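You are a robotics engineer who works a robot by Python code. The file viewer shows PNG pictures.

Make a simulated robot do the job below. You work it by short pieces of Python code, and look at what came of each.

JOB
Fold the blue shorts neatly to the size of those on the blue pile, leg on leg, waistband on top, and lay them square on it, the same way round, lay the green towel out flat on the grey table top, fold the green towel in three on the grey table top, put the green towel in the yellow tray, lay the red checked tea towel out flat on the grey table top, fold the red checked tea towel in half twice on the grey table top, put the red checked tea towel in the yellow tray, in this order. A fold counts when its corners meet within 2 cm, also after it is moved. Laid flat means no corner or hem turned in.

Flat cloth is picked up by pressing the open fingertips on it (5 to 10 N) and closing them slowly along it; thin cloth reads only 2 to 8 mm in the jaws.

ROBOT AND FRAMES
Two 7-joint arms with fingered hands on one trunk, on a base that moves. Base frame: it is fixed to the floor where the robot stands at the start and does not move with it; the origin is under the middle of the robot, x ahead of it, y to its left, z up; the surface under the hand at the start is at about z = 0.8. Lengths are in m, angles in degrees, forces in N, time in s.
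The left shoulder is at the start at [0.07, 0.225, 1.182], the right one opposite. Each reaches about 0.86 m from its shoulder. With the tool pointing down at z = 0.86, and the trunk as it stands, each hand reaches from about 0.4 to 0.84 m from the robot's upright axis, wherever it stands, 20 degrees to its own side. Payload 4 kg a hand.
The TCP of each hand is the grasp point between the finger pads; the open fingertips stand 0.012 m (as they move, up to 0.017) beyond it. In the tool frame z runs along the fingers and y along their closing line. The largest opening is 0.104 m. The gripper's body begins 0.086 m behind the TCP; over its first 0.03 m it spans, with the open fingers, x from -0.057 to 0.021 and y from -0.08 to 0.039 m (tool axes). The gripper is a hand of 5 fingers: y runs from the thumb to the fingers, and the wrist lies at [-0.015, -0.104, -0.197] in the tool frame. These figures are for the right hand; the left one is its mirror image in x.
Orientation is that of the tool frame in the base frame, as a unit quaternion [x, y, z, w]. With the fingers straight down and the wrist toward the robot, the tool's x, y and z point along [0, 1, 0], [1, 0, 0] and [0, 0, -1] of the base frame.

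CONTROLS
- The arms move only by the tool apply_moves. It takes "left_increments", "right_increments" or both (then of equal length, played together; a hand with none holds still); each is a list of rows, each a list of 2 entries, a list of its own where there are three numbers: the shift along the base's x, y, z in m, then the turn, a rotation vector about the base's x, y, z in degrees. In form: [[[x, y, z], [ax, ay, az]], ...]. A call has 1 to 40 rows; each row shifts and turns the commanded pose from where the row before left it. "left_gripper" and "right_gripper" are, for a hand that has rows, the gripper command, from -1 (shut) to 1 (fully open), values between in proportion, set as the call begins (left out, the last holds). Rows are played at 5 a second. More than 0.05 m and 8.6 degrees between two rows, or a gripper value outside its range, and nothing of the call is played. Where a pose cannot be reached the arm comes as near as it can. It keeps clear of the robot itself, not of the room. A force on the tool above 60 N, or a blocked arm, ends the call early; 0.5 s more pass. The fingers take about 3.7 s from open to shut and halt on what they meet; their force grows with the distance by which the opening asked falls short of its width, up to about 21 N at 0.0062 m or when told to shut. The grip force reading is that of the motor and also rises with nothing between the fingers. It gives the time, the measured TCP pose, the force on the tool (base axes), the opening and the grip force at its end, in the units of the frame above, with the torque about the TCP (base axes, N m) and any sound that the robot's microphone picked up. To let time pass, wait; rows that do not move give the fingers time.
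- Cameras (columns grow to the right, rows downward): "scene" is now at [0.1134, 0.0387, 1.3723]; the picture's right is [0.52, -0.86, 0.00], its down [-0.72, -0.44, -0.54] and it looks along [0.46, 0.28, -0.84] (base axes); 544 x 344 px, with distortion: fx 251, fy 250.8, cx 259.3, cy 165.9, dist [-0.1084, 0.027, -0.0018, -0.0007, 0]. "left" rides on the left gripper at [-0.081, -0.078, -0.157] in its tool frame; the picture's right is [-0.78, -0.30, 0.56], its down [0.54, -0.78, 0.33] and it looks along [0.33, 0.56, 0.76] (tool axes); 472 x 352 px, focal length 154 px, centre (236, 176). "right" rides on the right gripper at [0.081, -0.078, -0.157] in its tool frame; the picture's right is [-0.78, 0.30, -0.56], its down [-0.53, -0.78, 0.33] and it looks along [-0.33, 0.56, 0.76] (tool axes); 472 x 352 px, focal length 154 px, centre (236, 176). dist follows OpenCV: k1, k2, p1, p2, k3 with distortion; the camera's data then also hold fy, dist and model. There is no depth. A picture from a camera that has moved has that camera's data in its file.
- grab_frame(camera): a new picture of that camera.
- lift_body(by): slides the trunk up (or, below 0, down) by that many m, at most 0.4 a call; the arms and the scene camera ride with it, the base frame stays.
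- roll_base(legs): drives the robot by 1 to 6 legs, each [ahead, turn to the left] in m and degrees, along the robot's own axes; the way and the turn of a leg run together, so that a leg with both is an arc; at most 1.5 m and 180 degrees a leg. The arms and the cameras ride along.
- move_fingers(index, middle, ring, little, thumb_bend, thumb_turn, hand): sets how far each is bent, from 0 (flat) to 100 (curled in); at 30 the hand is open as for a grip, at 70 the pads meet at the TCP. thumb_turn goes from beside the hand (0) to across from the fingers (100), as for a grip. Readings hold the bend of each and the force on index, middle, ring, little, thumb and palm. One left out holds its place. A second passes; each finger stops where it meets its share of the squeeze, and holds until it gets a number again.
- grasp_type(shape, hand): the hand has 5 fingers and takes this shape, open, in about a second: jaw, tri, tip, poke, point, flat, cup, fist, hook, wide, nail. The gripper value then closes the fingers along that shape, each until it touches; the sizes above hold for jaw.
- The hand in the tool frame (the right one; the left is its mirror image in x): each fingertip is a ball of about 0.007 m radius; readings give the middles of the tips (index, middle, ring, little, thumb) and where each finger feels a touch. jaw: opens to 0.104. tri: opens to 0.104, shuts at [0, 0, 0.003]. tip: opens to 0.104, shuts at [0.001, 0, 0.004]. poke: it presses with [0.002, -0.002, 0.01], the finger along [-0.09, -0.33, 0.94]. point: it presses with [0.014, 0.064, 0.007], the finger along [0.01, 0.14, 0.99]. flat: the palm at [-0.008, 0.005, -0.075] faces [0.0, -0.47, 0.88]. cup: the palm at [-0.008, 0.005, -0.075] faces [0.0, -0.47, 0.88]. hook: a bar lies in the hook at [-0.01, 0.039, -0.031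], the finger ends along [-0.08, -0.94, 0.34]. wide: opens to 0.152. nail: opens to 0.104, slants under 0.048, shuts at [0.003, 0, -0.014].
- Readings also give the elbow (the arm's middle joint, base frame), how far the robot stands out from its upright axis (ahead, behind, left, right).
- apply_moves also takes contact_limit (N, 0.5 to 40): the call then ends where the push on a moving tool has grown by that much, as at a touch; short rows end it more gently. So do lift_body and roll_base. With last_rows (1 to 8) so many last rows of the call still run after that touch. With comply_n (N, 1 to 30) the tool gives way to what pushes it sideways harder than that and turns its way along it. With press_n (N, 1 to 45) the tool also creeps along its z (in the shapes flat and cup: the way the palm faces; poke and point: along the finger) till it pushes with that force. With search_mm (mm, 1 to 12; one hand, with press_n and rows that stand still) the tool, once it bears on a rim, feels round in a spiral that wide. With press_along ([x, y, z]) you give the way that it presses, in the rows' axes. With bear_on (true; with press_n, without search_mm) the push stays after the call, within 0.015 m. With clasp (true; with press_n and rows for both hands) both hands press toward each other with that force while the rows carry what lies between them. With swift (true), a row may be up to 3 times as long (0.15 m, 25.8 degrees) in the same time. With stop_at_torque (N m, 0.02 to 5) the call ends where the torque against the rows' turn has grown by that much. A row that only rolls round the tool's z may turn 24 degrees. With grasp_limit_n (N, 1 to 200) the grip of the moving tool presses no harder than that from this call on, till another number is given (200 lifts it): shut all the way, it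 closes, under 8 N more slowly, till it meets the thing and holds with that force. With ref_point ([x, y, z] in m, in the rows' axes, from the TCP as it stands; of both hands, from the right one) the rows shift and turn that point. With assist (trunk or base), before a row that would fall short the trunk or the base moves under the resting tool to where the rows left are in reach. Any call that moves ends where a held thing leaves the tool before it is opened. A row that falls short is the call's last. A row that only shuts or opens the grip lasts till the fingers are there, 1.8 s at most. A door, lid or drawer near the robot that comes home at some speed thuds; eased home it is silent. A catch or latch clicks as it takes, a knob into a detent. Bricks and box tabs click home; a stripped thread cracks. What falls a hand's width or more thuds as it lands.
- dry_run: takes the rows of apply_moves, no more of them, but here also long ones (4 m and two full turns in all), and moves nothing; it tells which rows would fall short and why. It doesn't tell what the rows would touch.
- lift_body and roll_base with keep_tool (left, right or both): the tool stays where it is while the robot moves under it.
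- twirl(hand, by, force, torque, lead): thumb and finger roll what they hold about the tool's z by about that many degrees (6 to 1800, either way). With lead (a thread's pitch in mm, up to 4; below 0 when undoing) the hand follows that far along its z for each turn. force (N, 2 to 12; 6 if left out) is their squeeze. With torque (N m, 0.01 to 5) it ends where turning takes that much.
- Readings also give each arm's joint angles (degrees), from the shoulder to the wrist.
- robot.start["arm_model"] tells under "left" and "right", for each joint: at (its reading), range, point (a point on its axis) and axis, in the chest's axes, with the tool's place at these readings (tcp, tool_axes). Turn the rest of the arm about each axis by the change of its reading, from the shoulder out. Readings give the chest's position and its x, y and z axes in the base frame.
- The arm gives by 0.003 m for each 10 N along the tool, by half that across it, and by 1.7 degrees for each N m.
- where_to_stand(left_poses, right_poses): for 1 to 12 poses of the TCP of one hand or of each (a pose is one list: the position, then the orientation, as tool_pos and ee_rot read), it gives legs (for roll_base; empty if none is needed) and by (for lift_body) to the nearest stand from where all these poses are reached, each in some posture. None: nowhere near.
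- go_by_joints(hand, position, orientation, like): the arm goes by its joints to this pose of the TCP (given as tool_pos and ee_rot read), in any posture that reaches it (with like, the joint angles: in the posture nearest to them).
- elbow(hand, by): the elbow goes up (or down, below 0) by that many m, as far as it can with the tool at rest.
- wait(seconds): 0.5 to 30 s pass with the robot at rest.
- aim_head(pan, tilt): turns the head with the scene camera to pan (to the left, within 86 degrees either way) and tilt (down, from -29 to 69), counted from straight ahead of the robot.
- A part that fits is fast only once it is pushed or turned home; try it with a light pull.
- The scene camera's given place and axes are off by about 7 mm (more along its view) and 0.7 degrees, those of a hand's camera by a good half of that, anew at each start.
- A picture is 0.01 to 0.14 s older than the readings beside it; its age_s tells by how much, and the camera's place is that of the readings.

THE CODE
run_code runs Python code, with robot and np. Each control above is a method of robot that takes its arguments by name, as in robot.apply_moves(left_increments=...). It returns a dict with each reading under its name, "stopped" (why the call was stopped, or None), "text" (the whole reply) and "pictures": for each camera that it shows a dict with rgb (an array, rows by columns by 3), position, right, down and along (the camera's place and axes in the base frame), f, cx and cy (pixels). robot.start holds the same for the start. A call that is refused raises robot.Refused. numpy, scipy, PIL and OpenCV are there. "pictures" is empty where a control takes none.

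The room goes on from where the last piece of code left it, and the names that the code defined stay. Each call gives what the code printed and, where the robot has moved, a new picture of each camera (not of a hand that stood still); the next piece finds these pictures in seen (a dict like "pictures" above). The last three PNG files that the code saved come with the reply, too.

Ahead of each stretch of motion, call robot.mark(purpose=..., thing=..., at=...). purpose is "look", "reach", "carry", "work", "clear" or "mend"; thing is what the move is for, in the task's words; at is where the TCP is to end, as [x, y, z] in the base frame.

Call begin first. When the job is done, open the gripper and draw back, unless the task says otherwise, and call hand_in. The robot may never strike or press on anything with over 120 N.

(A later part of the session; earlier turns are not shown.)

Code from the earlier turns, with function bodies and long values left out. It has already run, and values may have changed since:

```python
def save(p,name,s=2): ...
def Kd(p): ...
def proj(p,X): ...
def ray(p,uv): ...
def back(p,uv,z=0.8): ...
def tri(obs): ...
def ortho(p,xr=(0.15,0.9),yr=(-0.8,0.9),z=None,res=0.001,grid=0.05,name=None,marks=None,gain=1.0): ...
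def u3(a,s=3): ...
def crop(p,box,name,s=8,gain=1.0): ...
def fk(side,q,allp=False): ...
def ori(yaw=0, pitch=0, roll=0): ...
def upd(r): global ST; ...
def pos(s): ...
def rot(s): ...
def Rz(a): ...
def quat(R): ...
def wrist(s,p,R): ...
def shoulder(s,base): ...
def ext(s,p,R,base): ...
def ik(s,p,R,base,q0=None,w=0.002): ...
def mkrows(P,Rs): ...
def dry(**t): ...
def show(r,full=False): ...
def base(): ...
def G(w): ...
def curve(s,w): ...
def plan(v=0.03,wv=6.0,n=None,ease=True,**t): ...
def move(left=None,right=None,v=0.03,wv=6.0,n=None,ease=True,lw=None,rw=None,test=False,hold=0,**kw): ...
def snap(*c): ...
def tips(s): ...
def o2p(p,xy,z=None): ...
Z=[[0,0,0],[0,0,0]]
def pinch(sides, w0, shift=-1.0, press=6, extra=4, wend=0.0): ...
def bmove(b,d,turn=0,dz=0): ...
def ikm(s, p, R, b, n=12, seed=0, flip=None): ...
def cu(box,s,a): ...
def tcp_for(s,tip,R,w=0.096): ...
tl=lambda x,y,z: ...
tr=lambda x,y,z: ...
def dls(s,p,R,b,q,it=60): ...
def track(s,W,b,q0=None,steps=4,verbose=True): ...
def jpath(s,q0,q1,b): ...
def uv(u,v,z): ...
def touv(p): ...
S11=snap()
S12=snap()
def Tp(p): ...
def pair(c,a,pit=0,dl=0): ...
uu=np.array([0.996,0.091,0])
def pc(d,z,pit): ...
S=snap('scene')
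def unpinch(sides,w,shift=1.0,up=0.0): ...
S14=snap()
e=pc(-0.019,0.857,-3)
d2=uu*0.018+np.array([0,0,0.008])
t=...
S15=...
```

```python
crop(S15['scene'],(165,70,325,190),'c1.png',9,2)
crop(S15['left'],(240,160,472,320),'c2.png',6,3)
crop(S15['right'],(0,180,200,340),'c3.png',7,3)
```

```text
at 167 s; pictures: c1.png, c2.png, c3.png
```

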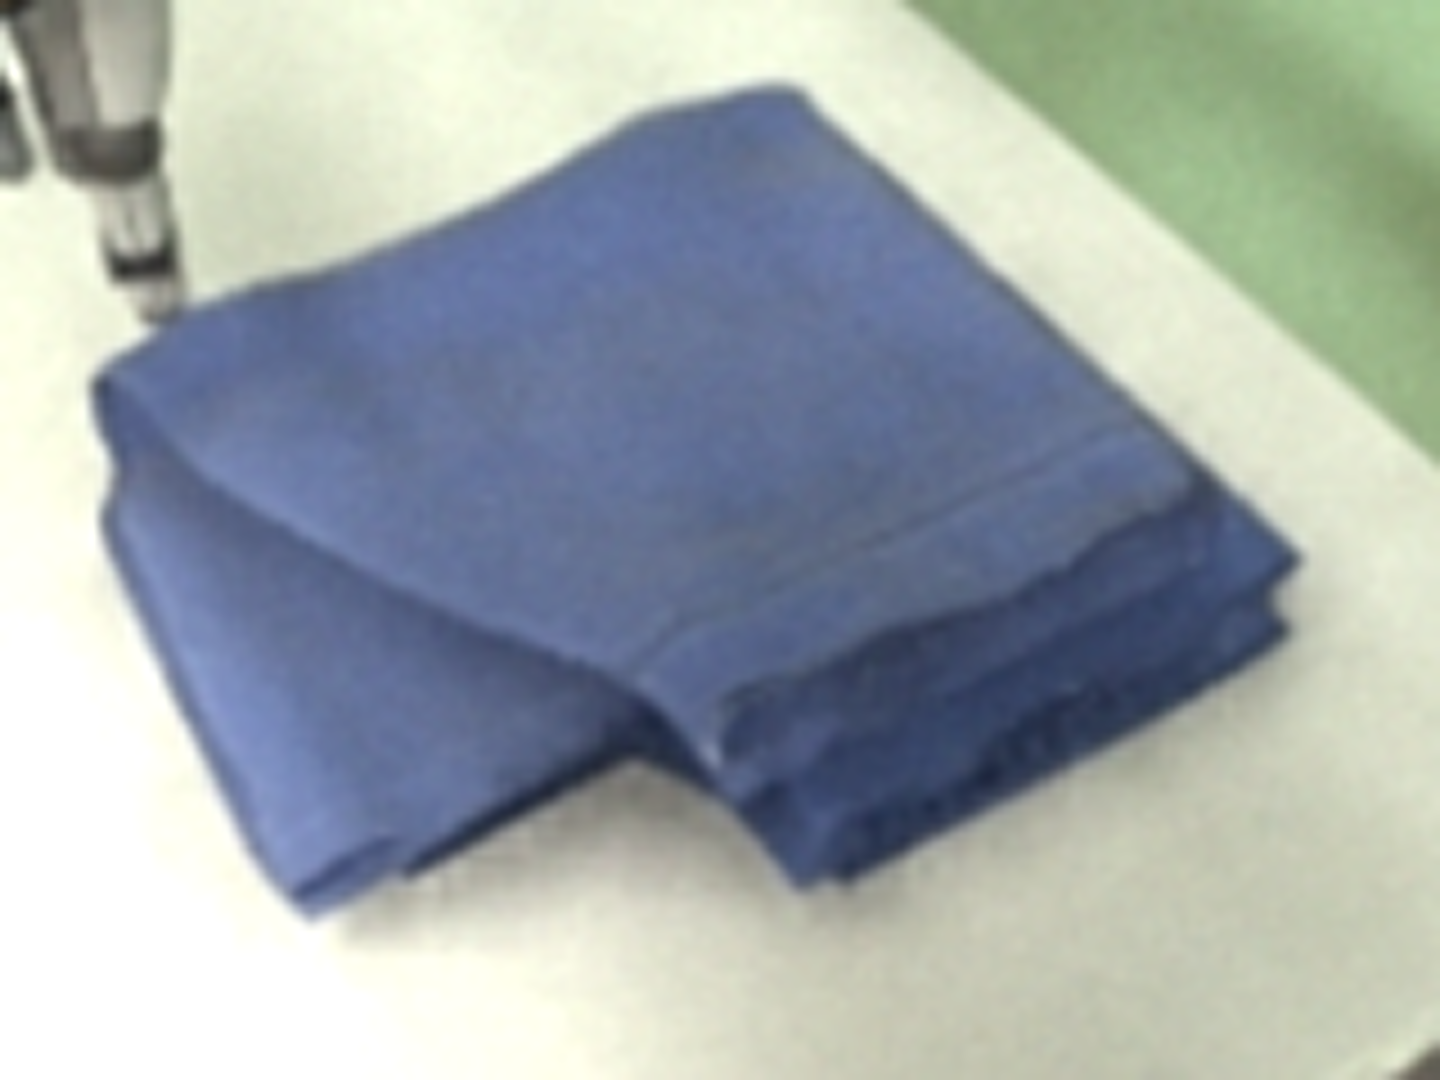

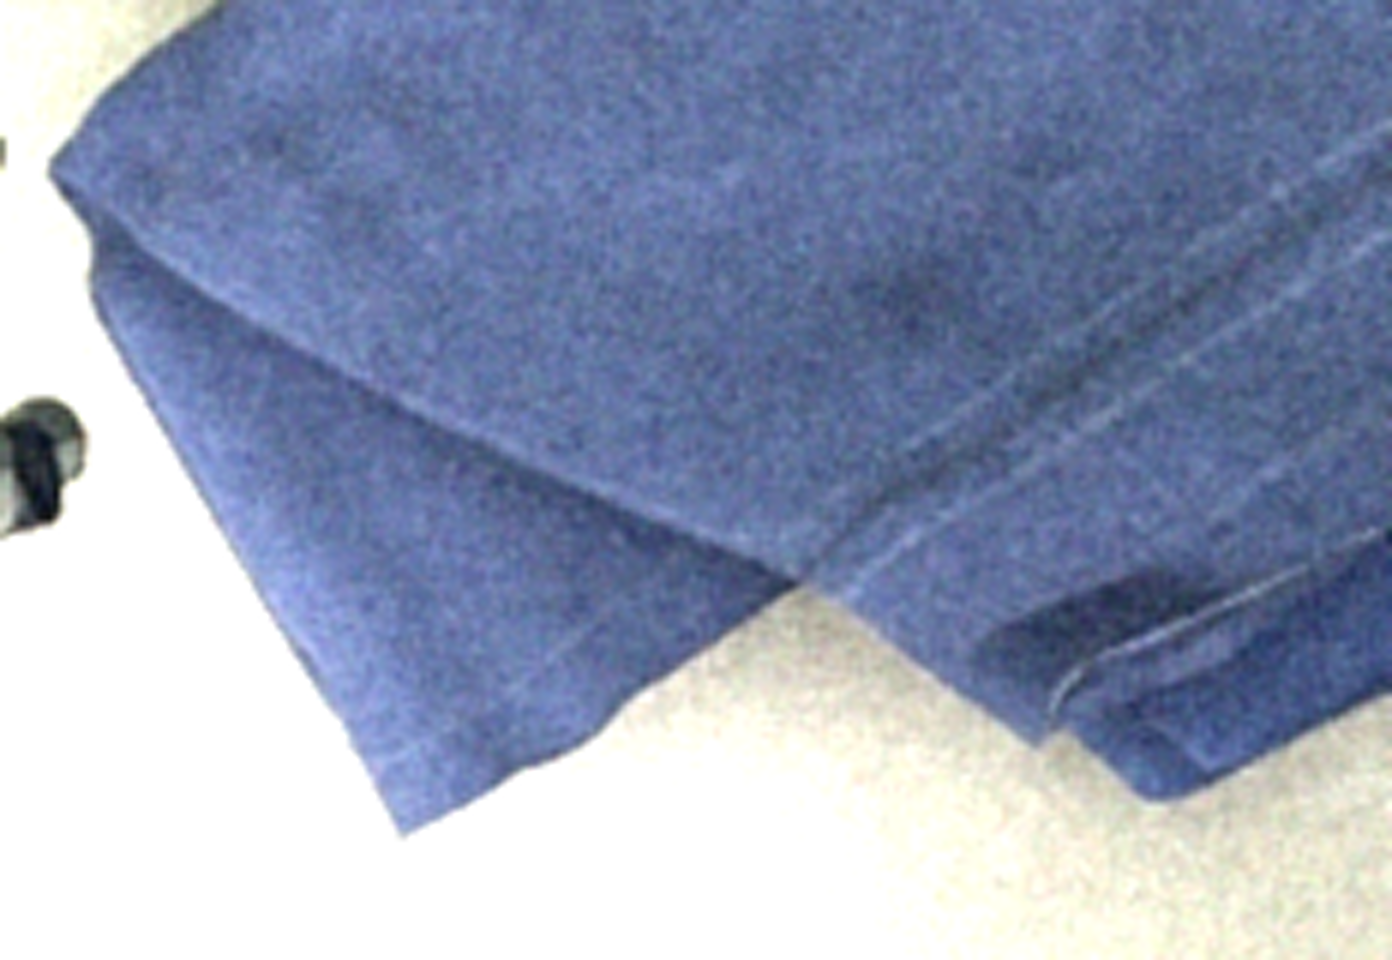

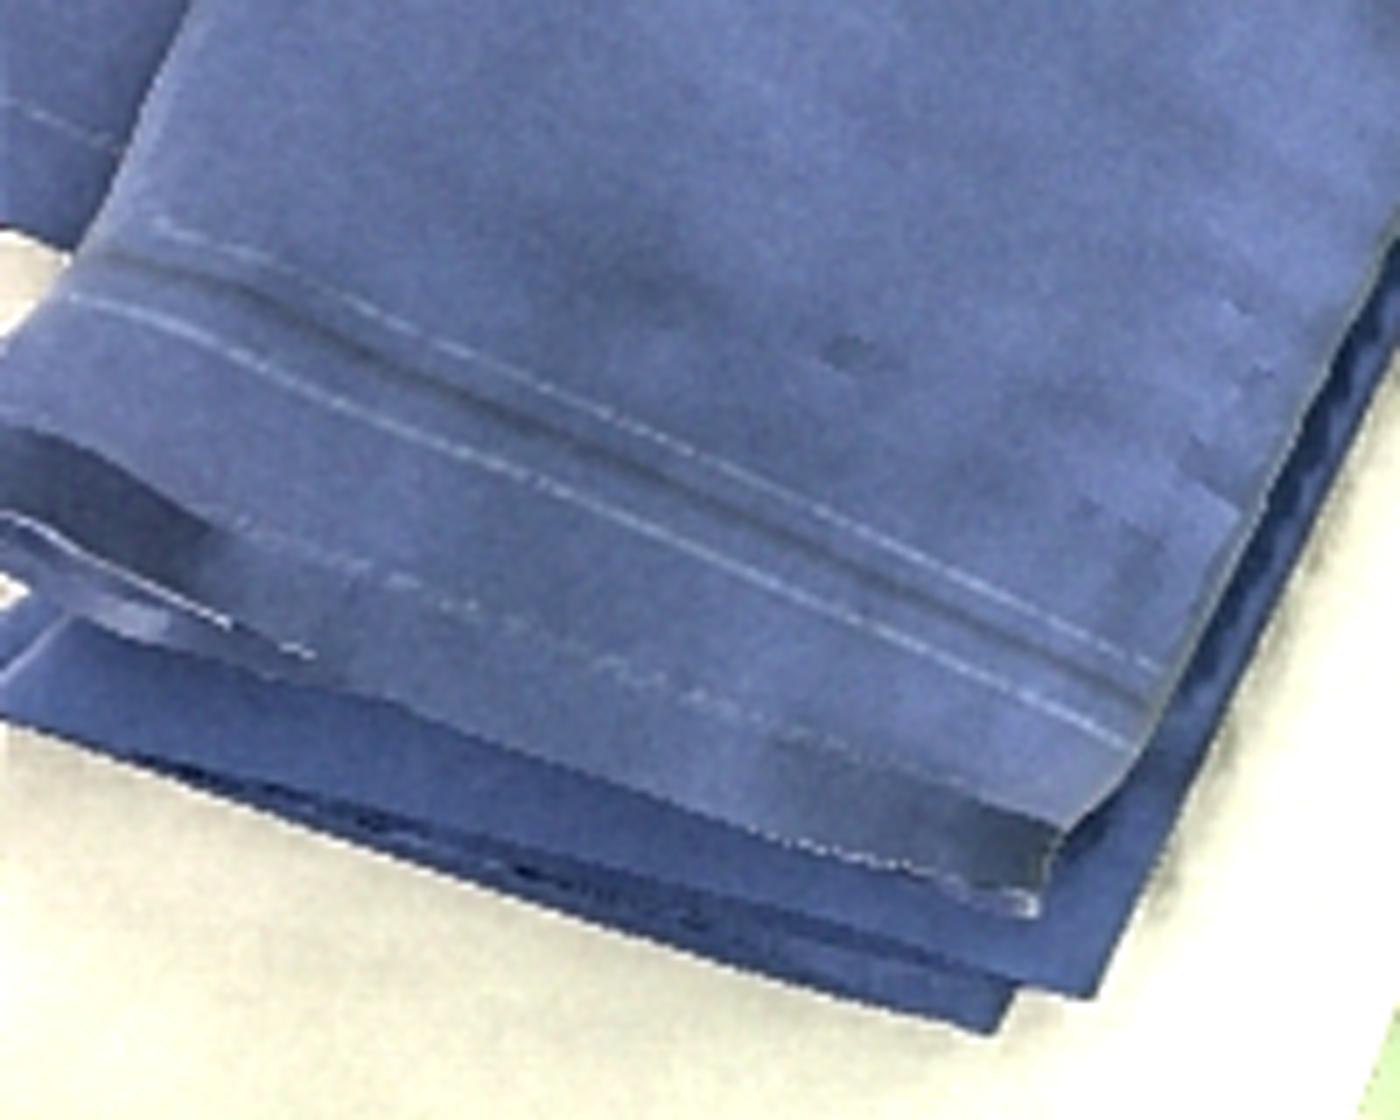

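```python
s_,l_,r_=S15['scene'],S15['left'],S15['right']
A=(165,70);B=(240,160);C=(0,180)
for n,o in {'hem corner':[(s_,cu(A,9,(297,897))),(l_,cu(B,6,(403,835)))],
 'waist outer':[(s_,cu(A,9,(722,770))),(l_,cu(B,6,(1040,750)))],
 'fold left':[(s_,cu(A,9,(92,380))),(l_,cu(B,6,(50,168))),(r_,(94,86))],
 'waist right top':[(s_,cu(A,9,(1192,490))),(r_,cu(C,7,(1040,885)))],
 'fold right':[(s_,cu(A,9,(800,92))),(l_,(352,90)),(r_,(219,177))],
 'pile waist right':[(s_,cu(A,9,(1303,558))),(r_,cu(C,7,(1093,1000)))],
 'seam left':[(s_,cu(A,9,(628,678))),(l_,cu(B,6,(808,578))),(r_,cu(C,7,(78,262)))]}.items():
    X,e=tri(o); print(n,X,np.round(e,4),touv(X))
```

```text
hem corner [ 0.4313 -0.3264  0.8468] [0.0019 0.0019] [ 0.3959 -0.3687]
waist outer [ 0.4017 -0.4455  0.8633] [0.0029 0.0029] [ 0.3543 -0.4843]
fold left [ 0.6409 -0.3413  0.8551] [0.004  0.0032 0.002 ] [ 0.6029 -0.4049]
waist right top [ 0.428  -0.6242  0.8578] [0.0054 0.0054] [ 0.3622 -0.6647]
fold right [ 0.655  -0.6098  0.8591] [0.0054 0.0048 0.0033] [ 0.5896 -0.6736]
pile waist right [ 0.4099 -0.658   0.825 ] [0.004 0.004] [ 0.3407 -0.6966]
seam left [ 0.4409 -0.4389  0.8616] [0.0057 0.0039 0.0041] [ 0.394  -0.4817]
at 167 s; pictures: none, as the robot has not moved
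```

```python
robot.mark(purpose='work',thing='blue shorts waistband',at=list(uv(0.355,-0.585,0.85)))
O=ori(-84,0)
Lw=[(uv(0.43,-0.52,0.965),ori(-55,0)),(uv(0.378,-0.575,0.905),O),(uv(0.378,-0.575,0.858),O)]
Rw=[((0.60,-0.62,1.04),ori(20,10)),((0.61,-0.61,1.07),ori(25,15)),((0.61,-0.61,1.08),ori(25,15))]
t=move(left=Lw+[(uv(0.355,-0.583,0.845),O)],right=Rw+[Rw[-1]],wv=7,test=True)
if 'every row' in t:
    r=move(left=Lw,right=Rw,wv=7,lw=0.104)
    r=show(robot.apply_moves(left_increments=[Z]*7,press_n=4))
    print(tips('left'))
    S=snap(); crop(S['scene'],(165,70,325,190),'c1.png',7,2); crop(S['left'],(130,60,400,350),'c2.png',3,3)
```

```text
16 rows: every row is in reach
t=170.7 stop=None base=[-0.0459, -0.2632, 0.8] chest z=1.180
 left p=[ 0.4345 -0.5342  0.8577] F=[1.3, 1.1, 2.4] w=0.0965 g=0.1 ff=[0.0, 0.0, 0.1, 0.0, 0.0, 0.1] q=[ 72 -16 -88  54  82 -50 -18] el=[0.318, -0.144, 1.084]
 right p=[ 0.6099 -0.61    1.0799] F=[0.1, 0.5, -1.1] w=0.0455 g=0.2 ff=[0.0, 0.0, 0.0, 0.0, 0.0, 0.0] q=[ 53  43 -12  85  62 -81 -13] el=[0.236, -0.705, 1.05]
 left joints allow a turn about the tool's z of: [10.0, -50.0] | right joints allow a turn about the tool's z of: [90.0, -80.0]
t=172.5 stop=None base=[-0.0459, -0.2632, 0.8] chest z=1.180
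 left p=[ 0.434  -0.534   0.8558] F=[1.9, 1.0, 3.7] w=0.0965 g=0.1 ff=[0.0, 0.0, 0.0, 0.0, 0.0, 0.1] q=[ 72 -16 -88  54  82 -50 -18] el=[0.318, -0.144, 1.083]
 right p=[ 0.6099 -0.6101  1.0799] F=[0.1, 0.5, -1.1] w=0.0455 g=0.0 ff=[0.1, 0.1, 0.1, 0.0, 0.0, 0.0] q=[ 53  43 -12  85  62 -81 -13] el=[0.236, -0.705, 1.05]
 left joints allow a turn about the tool's z of: [10.0, -50.0]
[[ 0.4334 -0.5894  0.8519]
 [ 0.4508 -0.5913  0.8512]
 [ 0.4677 -0.5906  0.8557]
 [ 0.4827 -0.5867  0.8741]
 [ 0.4282 -0.4751  0.8554]]
at 174 s; pictures: scene, right, left, c1.png, c2.png
```

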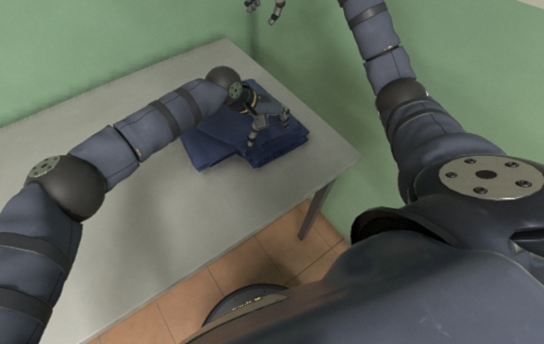

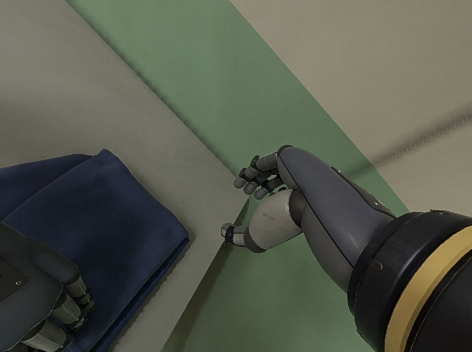

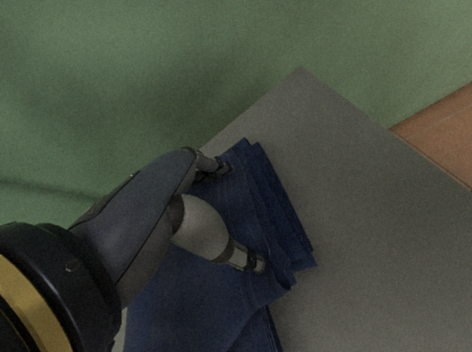

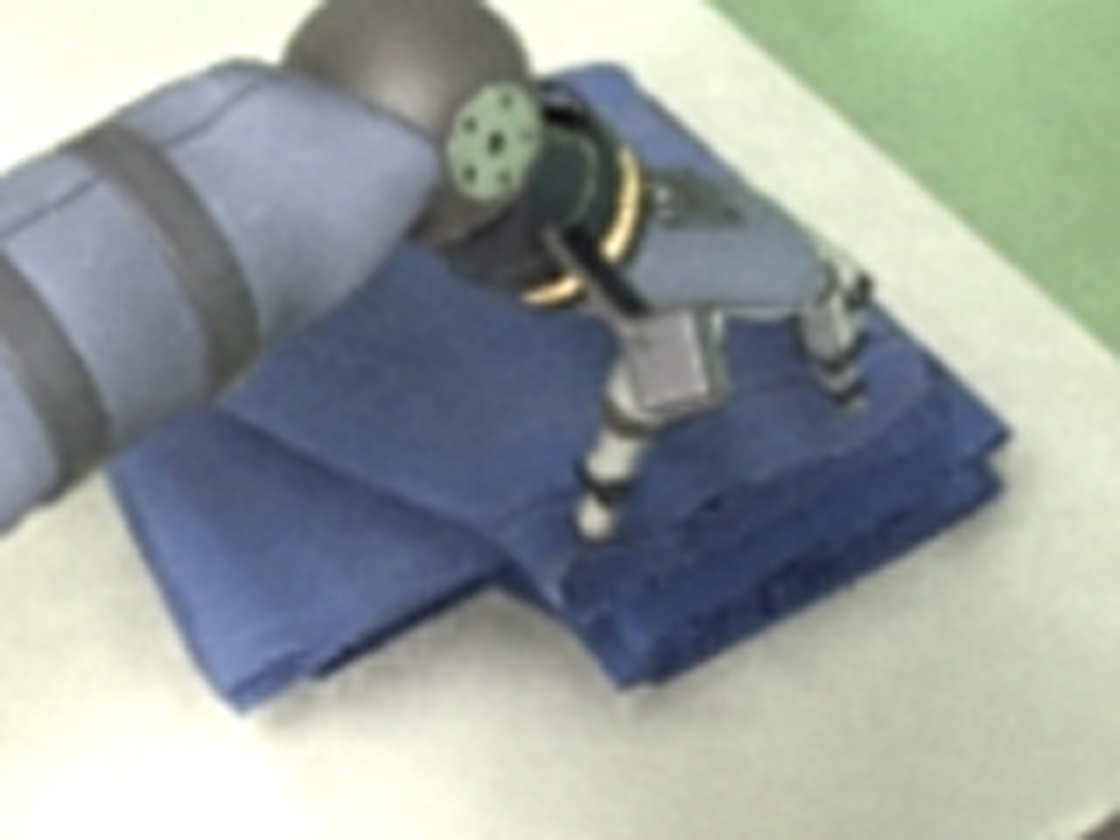

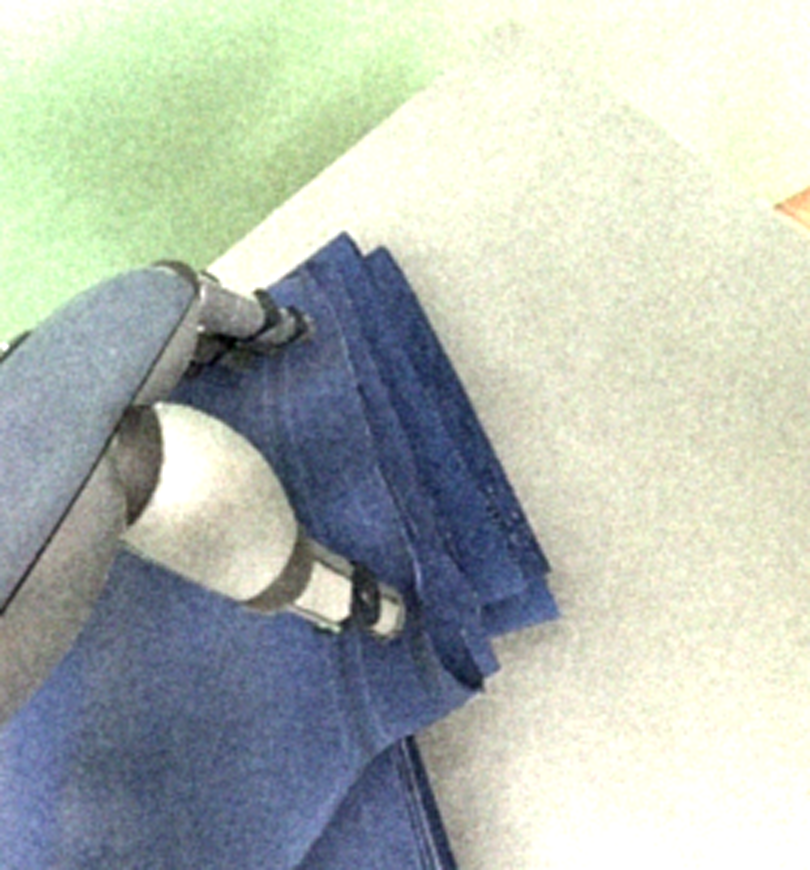

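```python
d=np.array(uv(-0.021,-0.007,0))/7
r=show(robot.apply_moves(left_increments=[[d.tolist(),[0,0,0]]]*7+[Z],press_n=5))
print(tips('left'))
S=snap(); crop(S['scene'],(165,70,325,190),'c1.png',7,2); crop(S['left'],(130,60,400,350),'c2.png',3,3)
ortho(S['right'],name='o3.png',xr=(0.3,0.75),yr=(-0.75,-0.25),z=0.855,res=0.0005,gain=2.5)
```

```text
t=178.3 stop=None base=[-0.0459, -0.2632, 0.8] chest z=1.180
 left p=[ 0.4139 -0.5428  0.8505] F=[1.6, 1.3, 2.1] w=0.0965 g=0.1 ff=[0.0, 0.0, 0.0, 0.1, 0.1, 0.0] q=[ 71 -17 -90  58  79 -49 -13] el=[0.316, -0.146, 1.08]
 right p=[ 0.6099 -0.6103  1.0799] F=[0.1, 0.5, -1.1] w=0.0455 g=0.0 ff=[0.1, 0.0, 0.0, 0.0, 0.1, 0.0] q=[ 53  43 -12  85  62 -81 -13] el=[0.236, -0.705, 1.05]
 left joints allow a turn about the tool's z of: [10.0, -50.0]
[[ 0.4139 -0.6002  0.8467]
 [ 0.4307 -0.6001  0.846 ]
 [ 0.4476 -0.5994  0.8504]
 [ 0.4626 -0.5955  0.8689]
 [ 0.4081 -0.4839  0.8501]]
at 180 s; pictures: scene, left, c1.png, c2.png, o3.png
```

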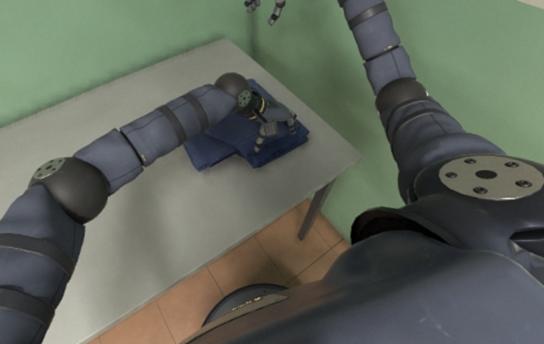

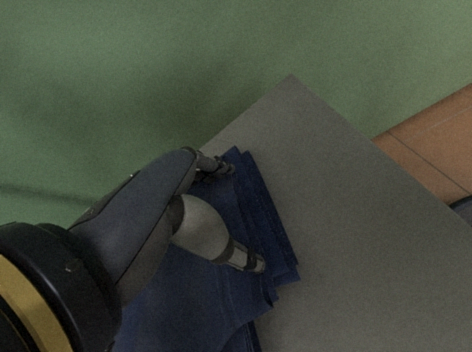

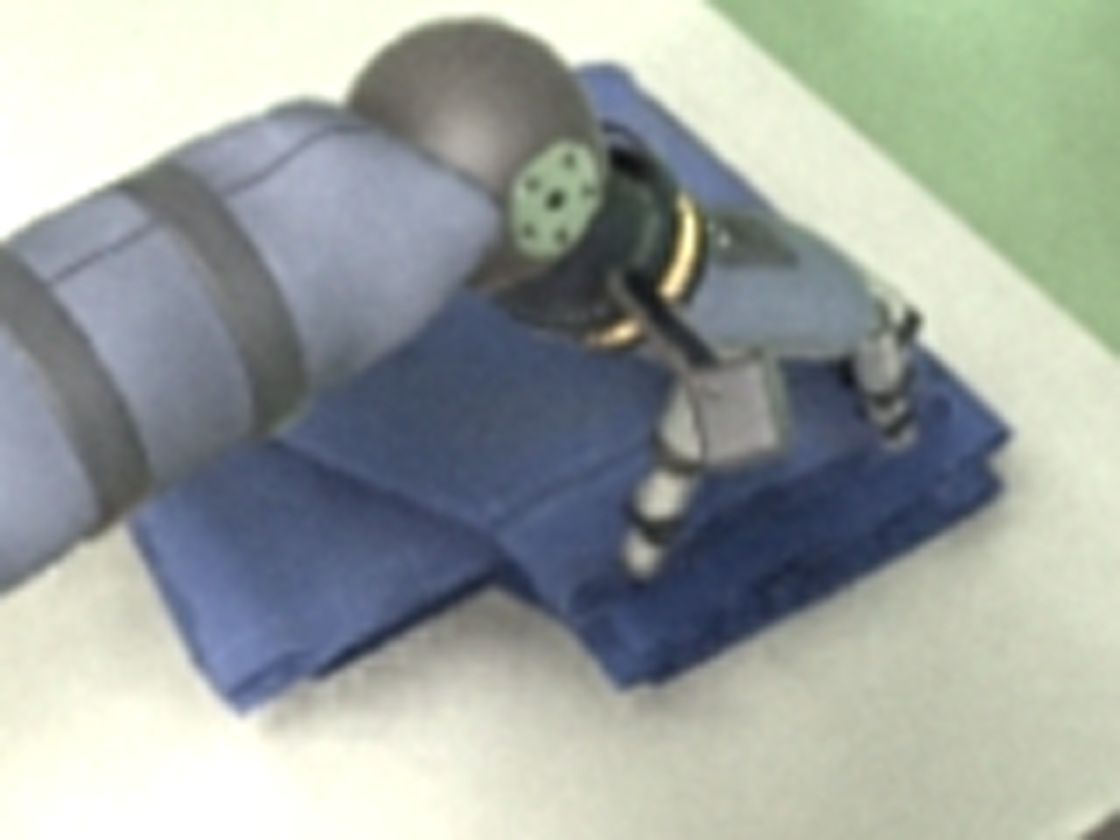

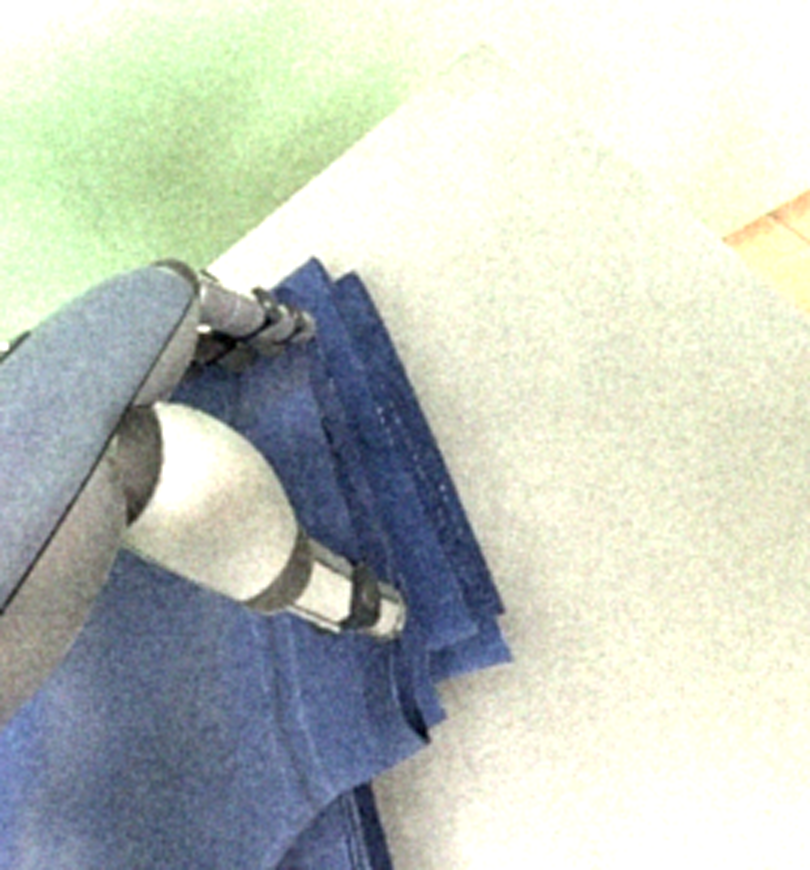

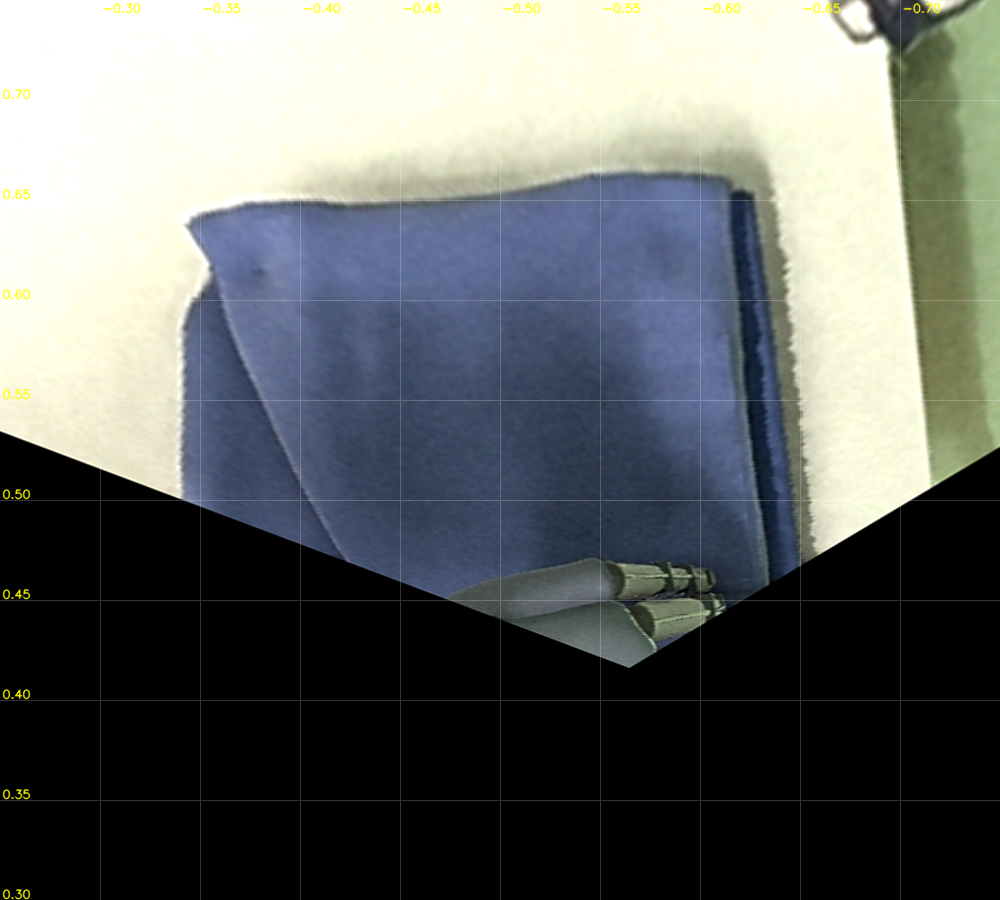

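```python
S16=dict(S)
ortho(S['left'],name='o1.png',xr=(0.34,0.54),yr=(-0.70,-0.38),z=0.843,res=0.00025,grid=0.02,gain=3)
ortho(S['left'],name='o2.png',xr=(0.34,0.54),yr=(-0.70,-0.38),z=0.831,res=0.00025,grid=0.02,gain=3)
```

```text
at 180 s; pictures: o1.png, o2.png
```

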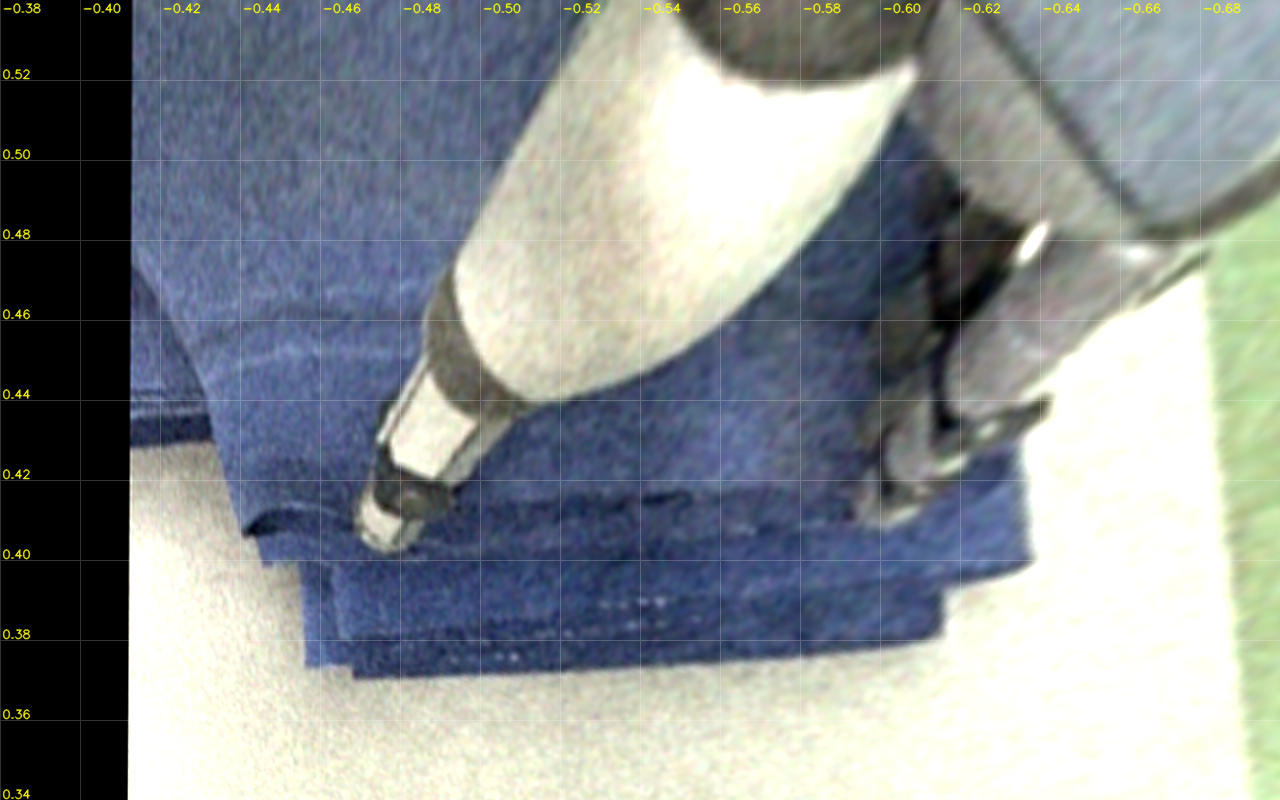

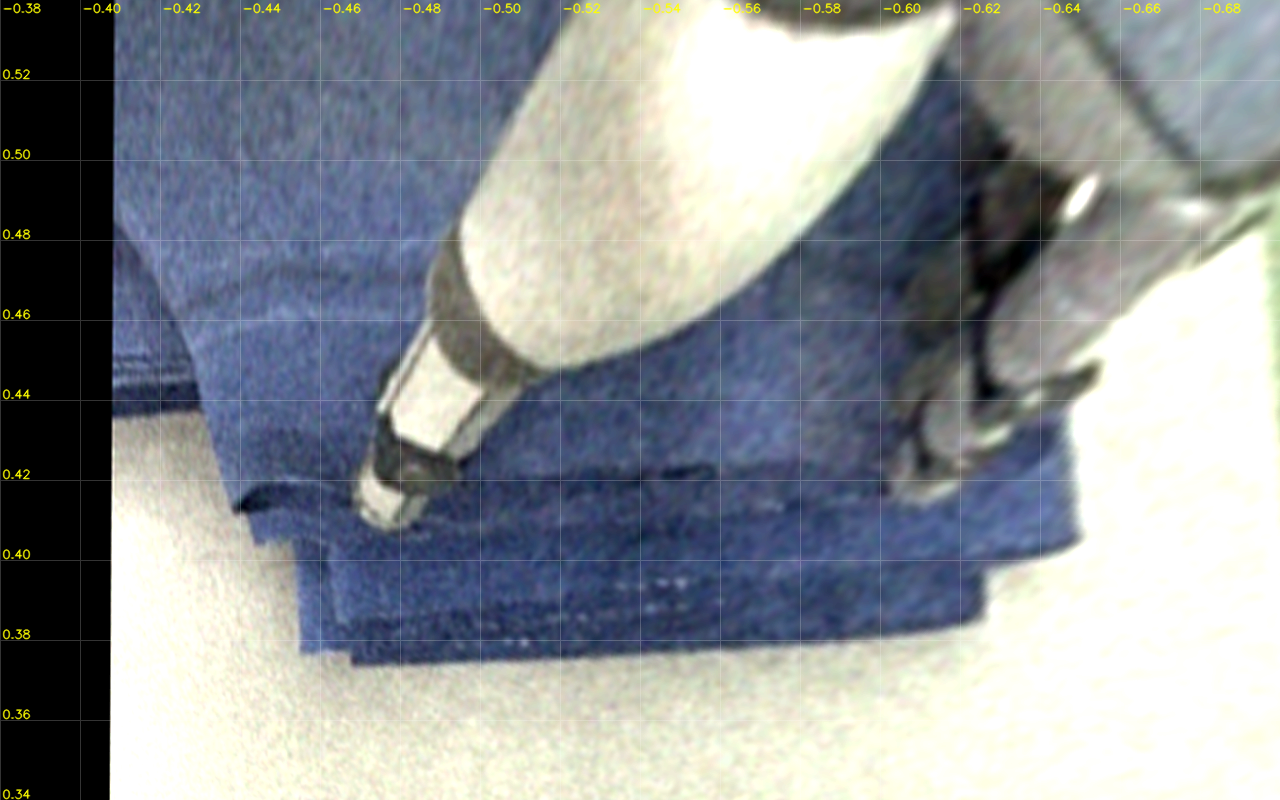

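```python
robot.mark(purpose='clear',thing='blue shorts',at=[0.42,-0.12,1.03])
Lw=[(pos('left')+[0,0.003,0.06],None),((0.42,-0.36,1.0),ori(-50,0)),((0.43,-0.08,1.03),ori(-10,10))]
Rw=[((0.60,-0.60,1.08),ori(22,15)),((0.57,-0.58,1.07),ori(15,12)),((0.53,-0.55,1.05),ori(10,10))]
t=move(left=Lw,right=Rw,v=0.035,wv=7,test=True)
if 'every row' in t:
    r=move(left=Lw,right=Rw,v=0.035,wv=7,lw=0.05)
    S17=snap(); crop(S17['scene'],(165,70,325,190),'c1.png',8,2)
    ortho(S17['right'],name='o3.png',xr=(0.3,0.75),yr=(-0.75,-0.25),z=0.85,res=0.0005,gain=2.2)
```

```text
18 rows: every row is in reach
t=185.4 stop=None base=[-0.0459, -0.2632, 0.8] chest z=1.180
 left p=[ 0.4303 -0.0799  1.0302] F=[0.6, 0.3, 1.5] w=0.0489 g=0.0 ff=[0.1, 0.0, 0.1, 0.0, 0.1, 0.1] q=[ 87  62 -81 136  51 -75  67] el=[0.191, 0.248, 1.175]
 right p=[ 0.5303 -0.5496  1.0502] F=[0.7, 0.4, -1.0] w=0.0455 g=0.1 ff=[0.0, 0.0, 0.1, 0.0, 0.0, 0.0] q=[ 42  45 -14 113  48 -89  19] el=[0.202, -0.714, 1.019]
 left joints allow a turn about the tool's z of: [230.0, -100.0] | right joints allow a turn about the tool's z of: [140.0, -190.0]
at 185 s; pictures: scene, right, left, c1.png, o3.png
```

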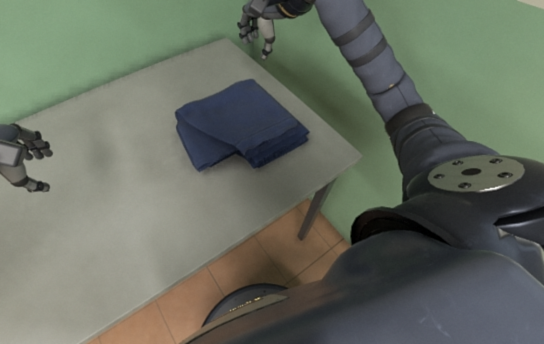

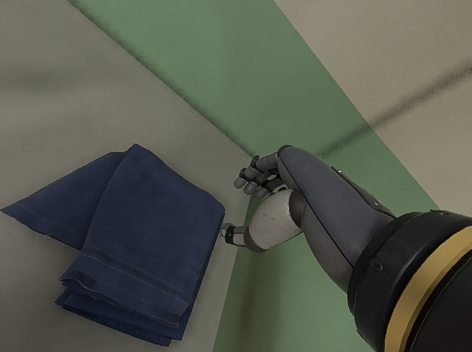

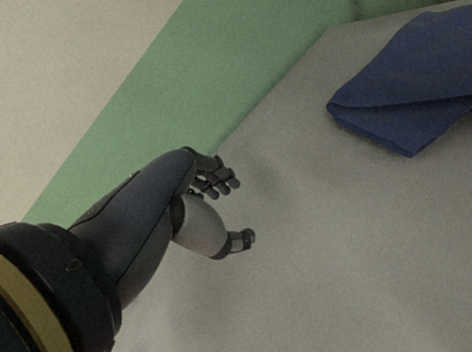

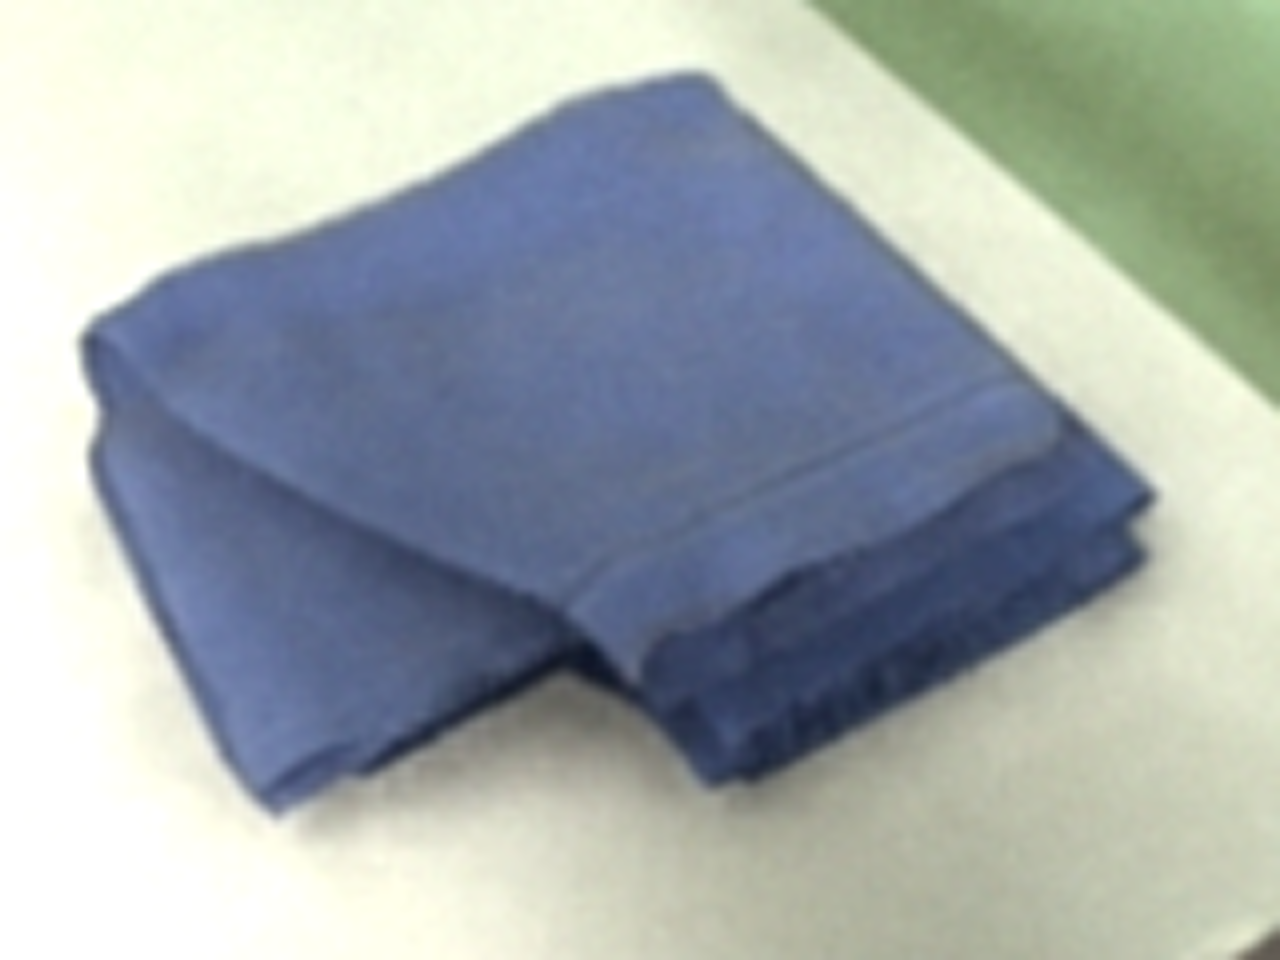

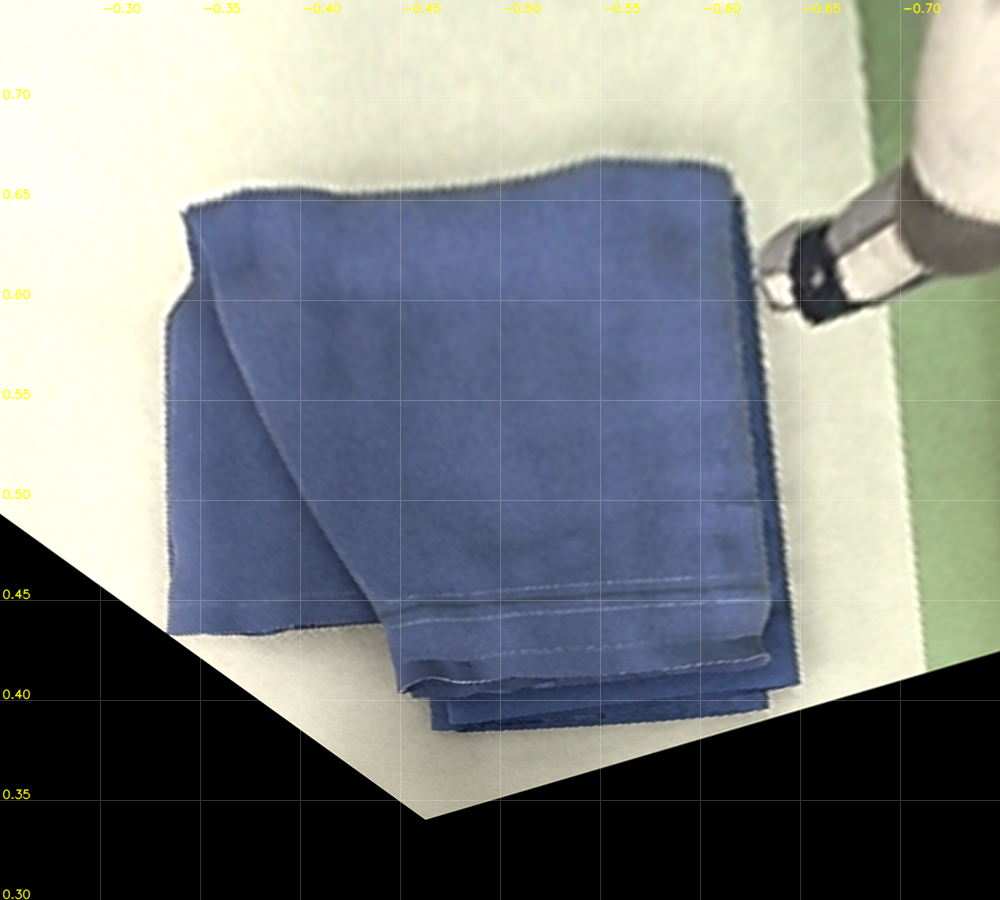

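```python
robot.mark(purpose='reach',thing='green towel',at=[0.33,0.45,0.9])
legs=[[0,105],[0.50,0],[0.09,-100]]
b=base()
for l in legs: b=bmove(b,*l)
print(b)
r=show(robot.roll_base(legs=legs))
r=show(robot.aim_head(pan=5,tilt=55))
S18=snap(); ZT=0.803
save(S18['scene'],'s.png',3)
```

```text
(np.float64(-0.1376332859092125), np.float64(0.28325167402621254), 5.799999999999997, 1.1804)
t=197.2 stop=None base=[-0.1332, 0.2859, 4.9] chest z=1.180
 left p=[0.3279 0.5007 1.0299] F=[2.3, 0.3, 1.0] w=0.0489 g=0.1 ff=[0.0, 0.1, 0.1, 0.0, 0.0, 0.1] q=[ 87  62 -81 136  51 -75  67] el=[0.065, 0.811, 1.175]
 right p=[0.4613 0.0399 1.0505] F=[0.5, 0.1, 0.8] w=0.0455 g=0.0 ff=[0.0, 0.1, 0.0, 0.1, 0.0, 0.0] q=[ 42  45 -14 113  48 -89  19] el=[0.146, -0.148, 1.019]
t=198.7 stop=None base=[-0.1332, 0.2859, 4.9] chest z=1.181
 left p=[0.3276 0.5011 1.03  ] F=[2.2, 0.4, 0.9] w=0.0489 g=0.1 ff=[0.1, 0.0, 0.0, 0.0, 0.1, 0.0] q=[ 87  62 -81 136  51 -75  67] el=[0.065, 0.811, 1.175]
 right p=[0.4612 0.0402 1.0506] F=[0.4, 0.0, 0.7] w=0.0455 g=0.1 ff=[0.0, 0.1, 0.0, 0.1, 0.1, 0.0] q=[ 42  45 -14 113  48 -89  19] el=[0.146, -0.148, 1.019]
at 199 s; pictures: scene, right, left, s.png
```

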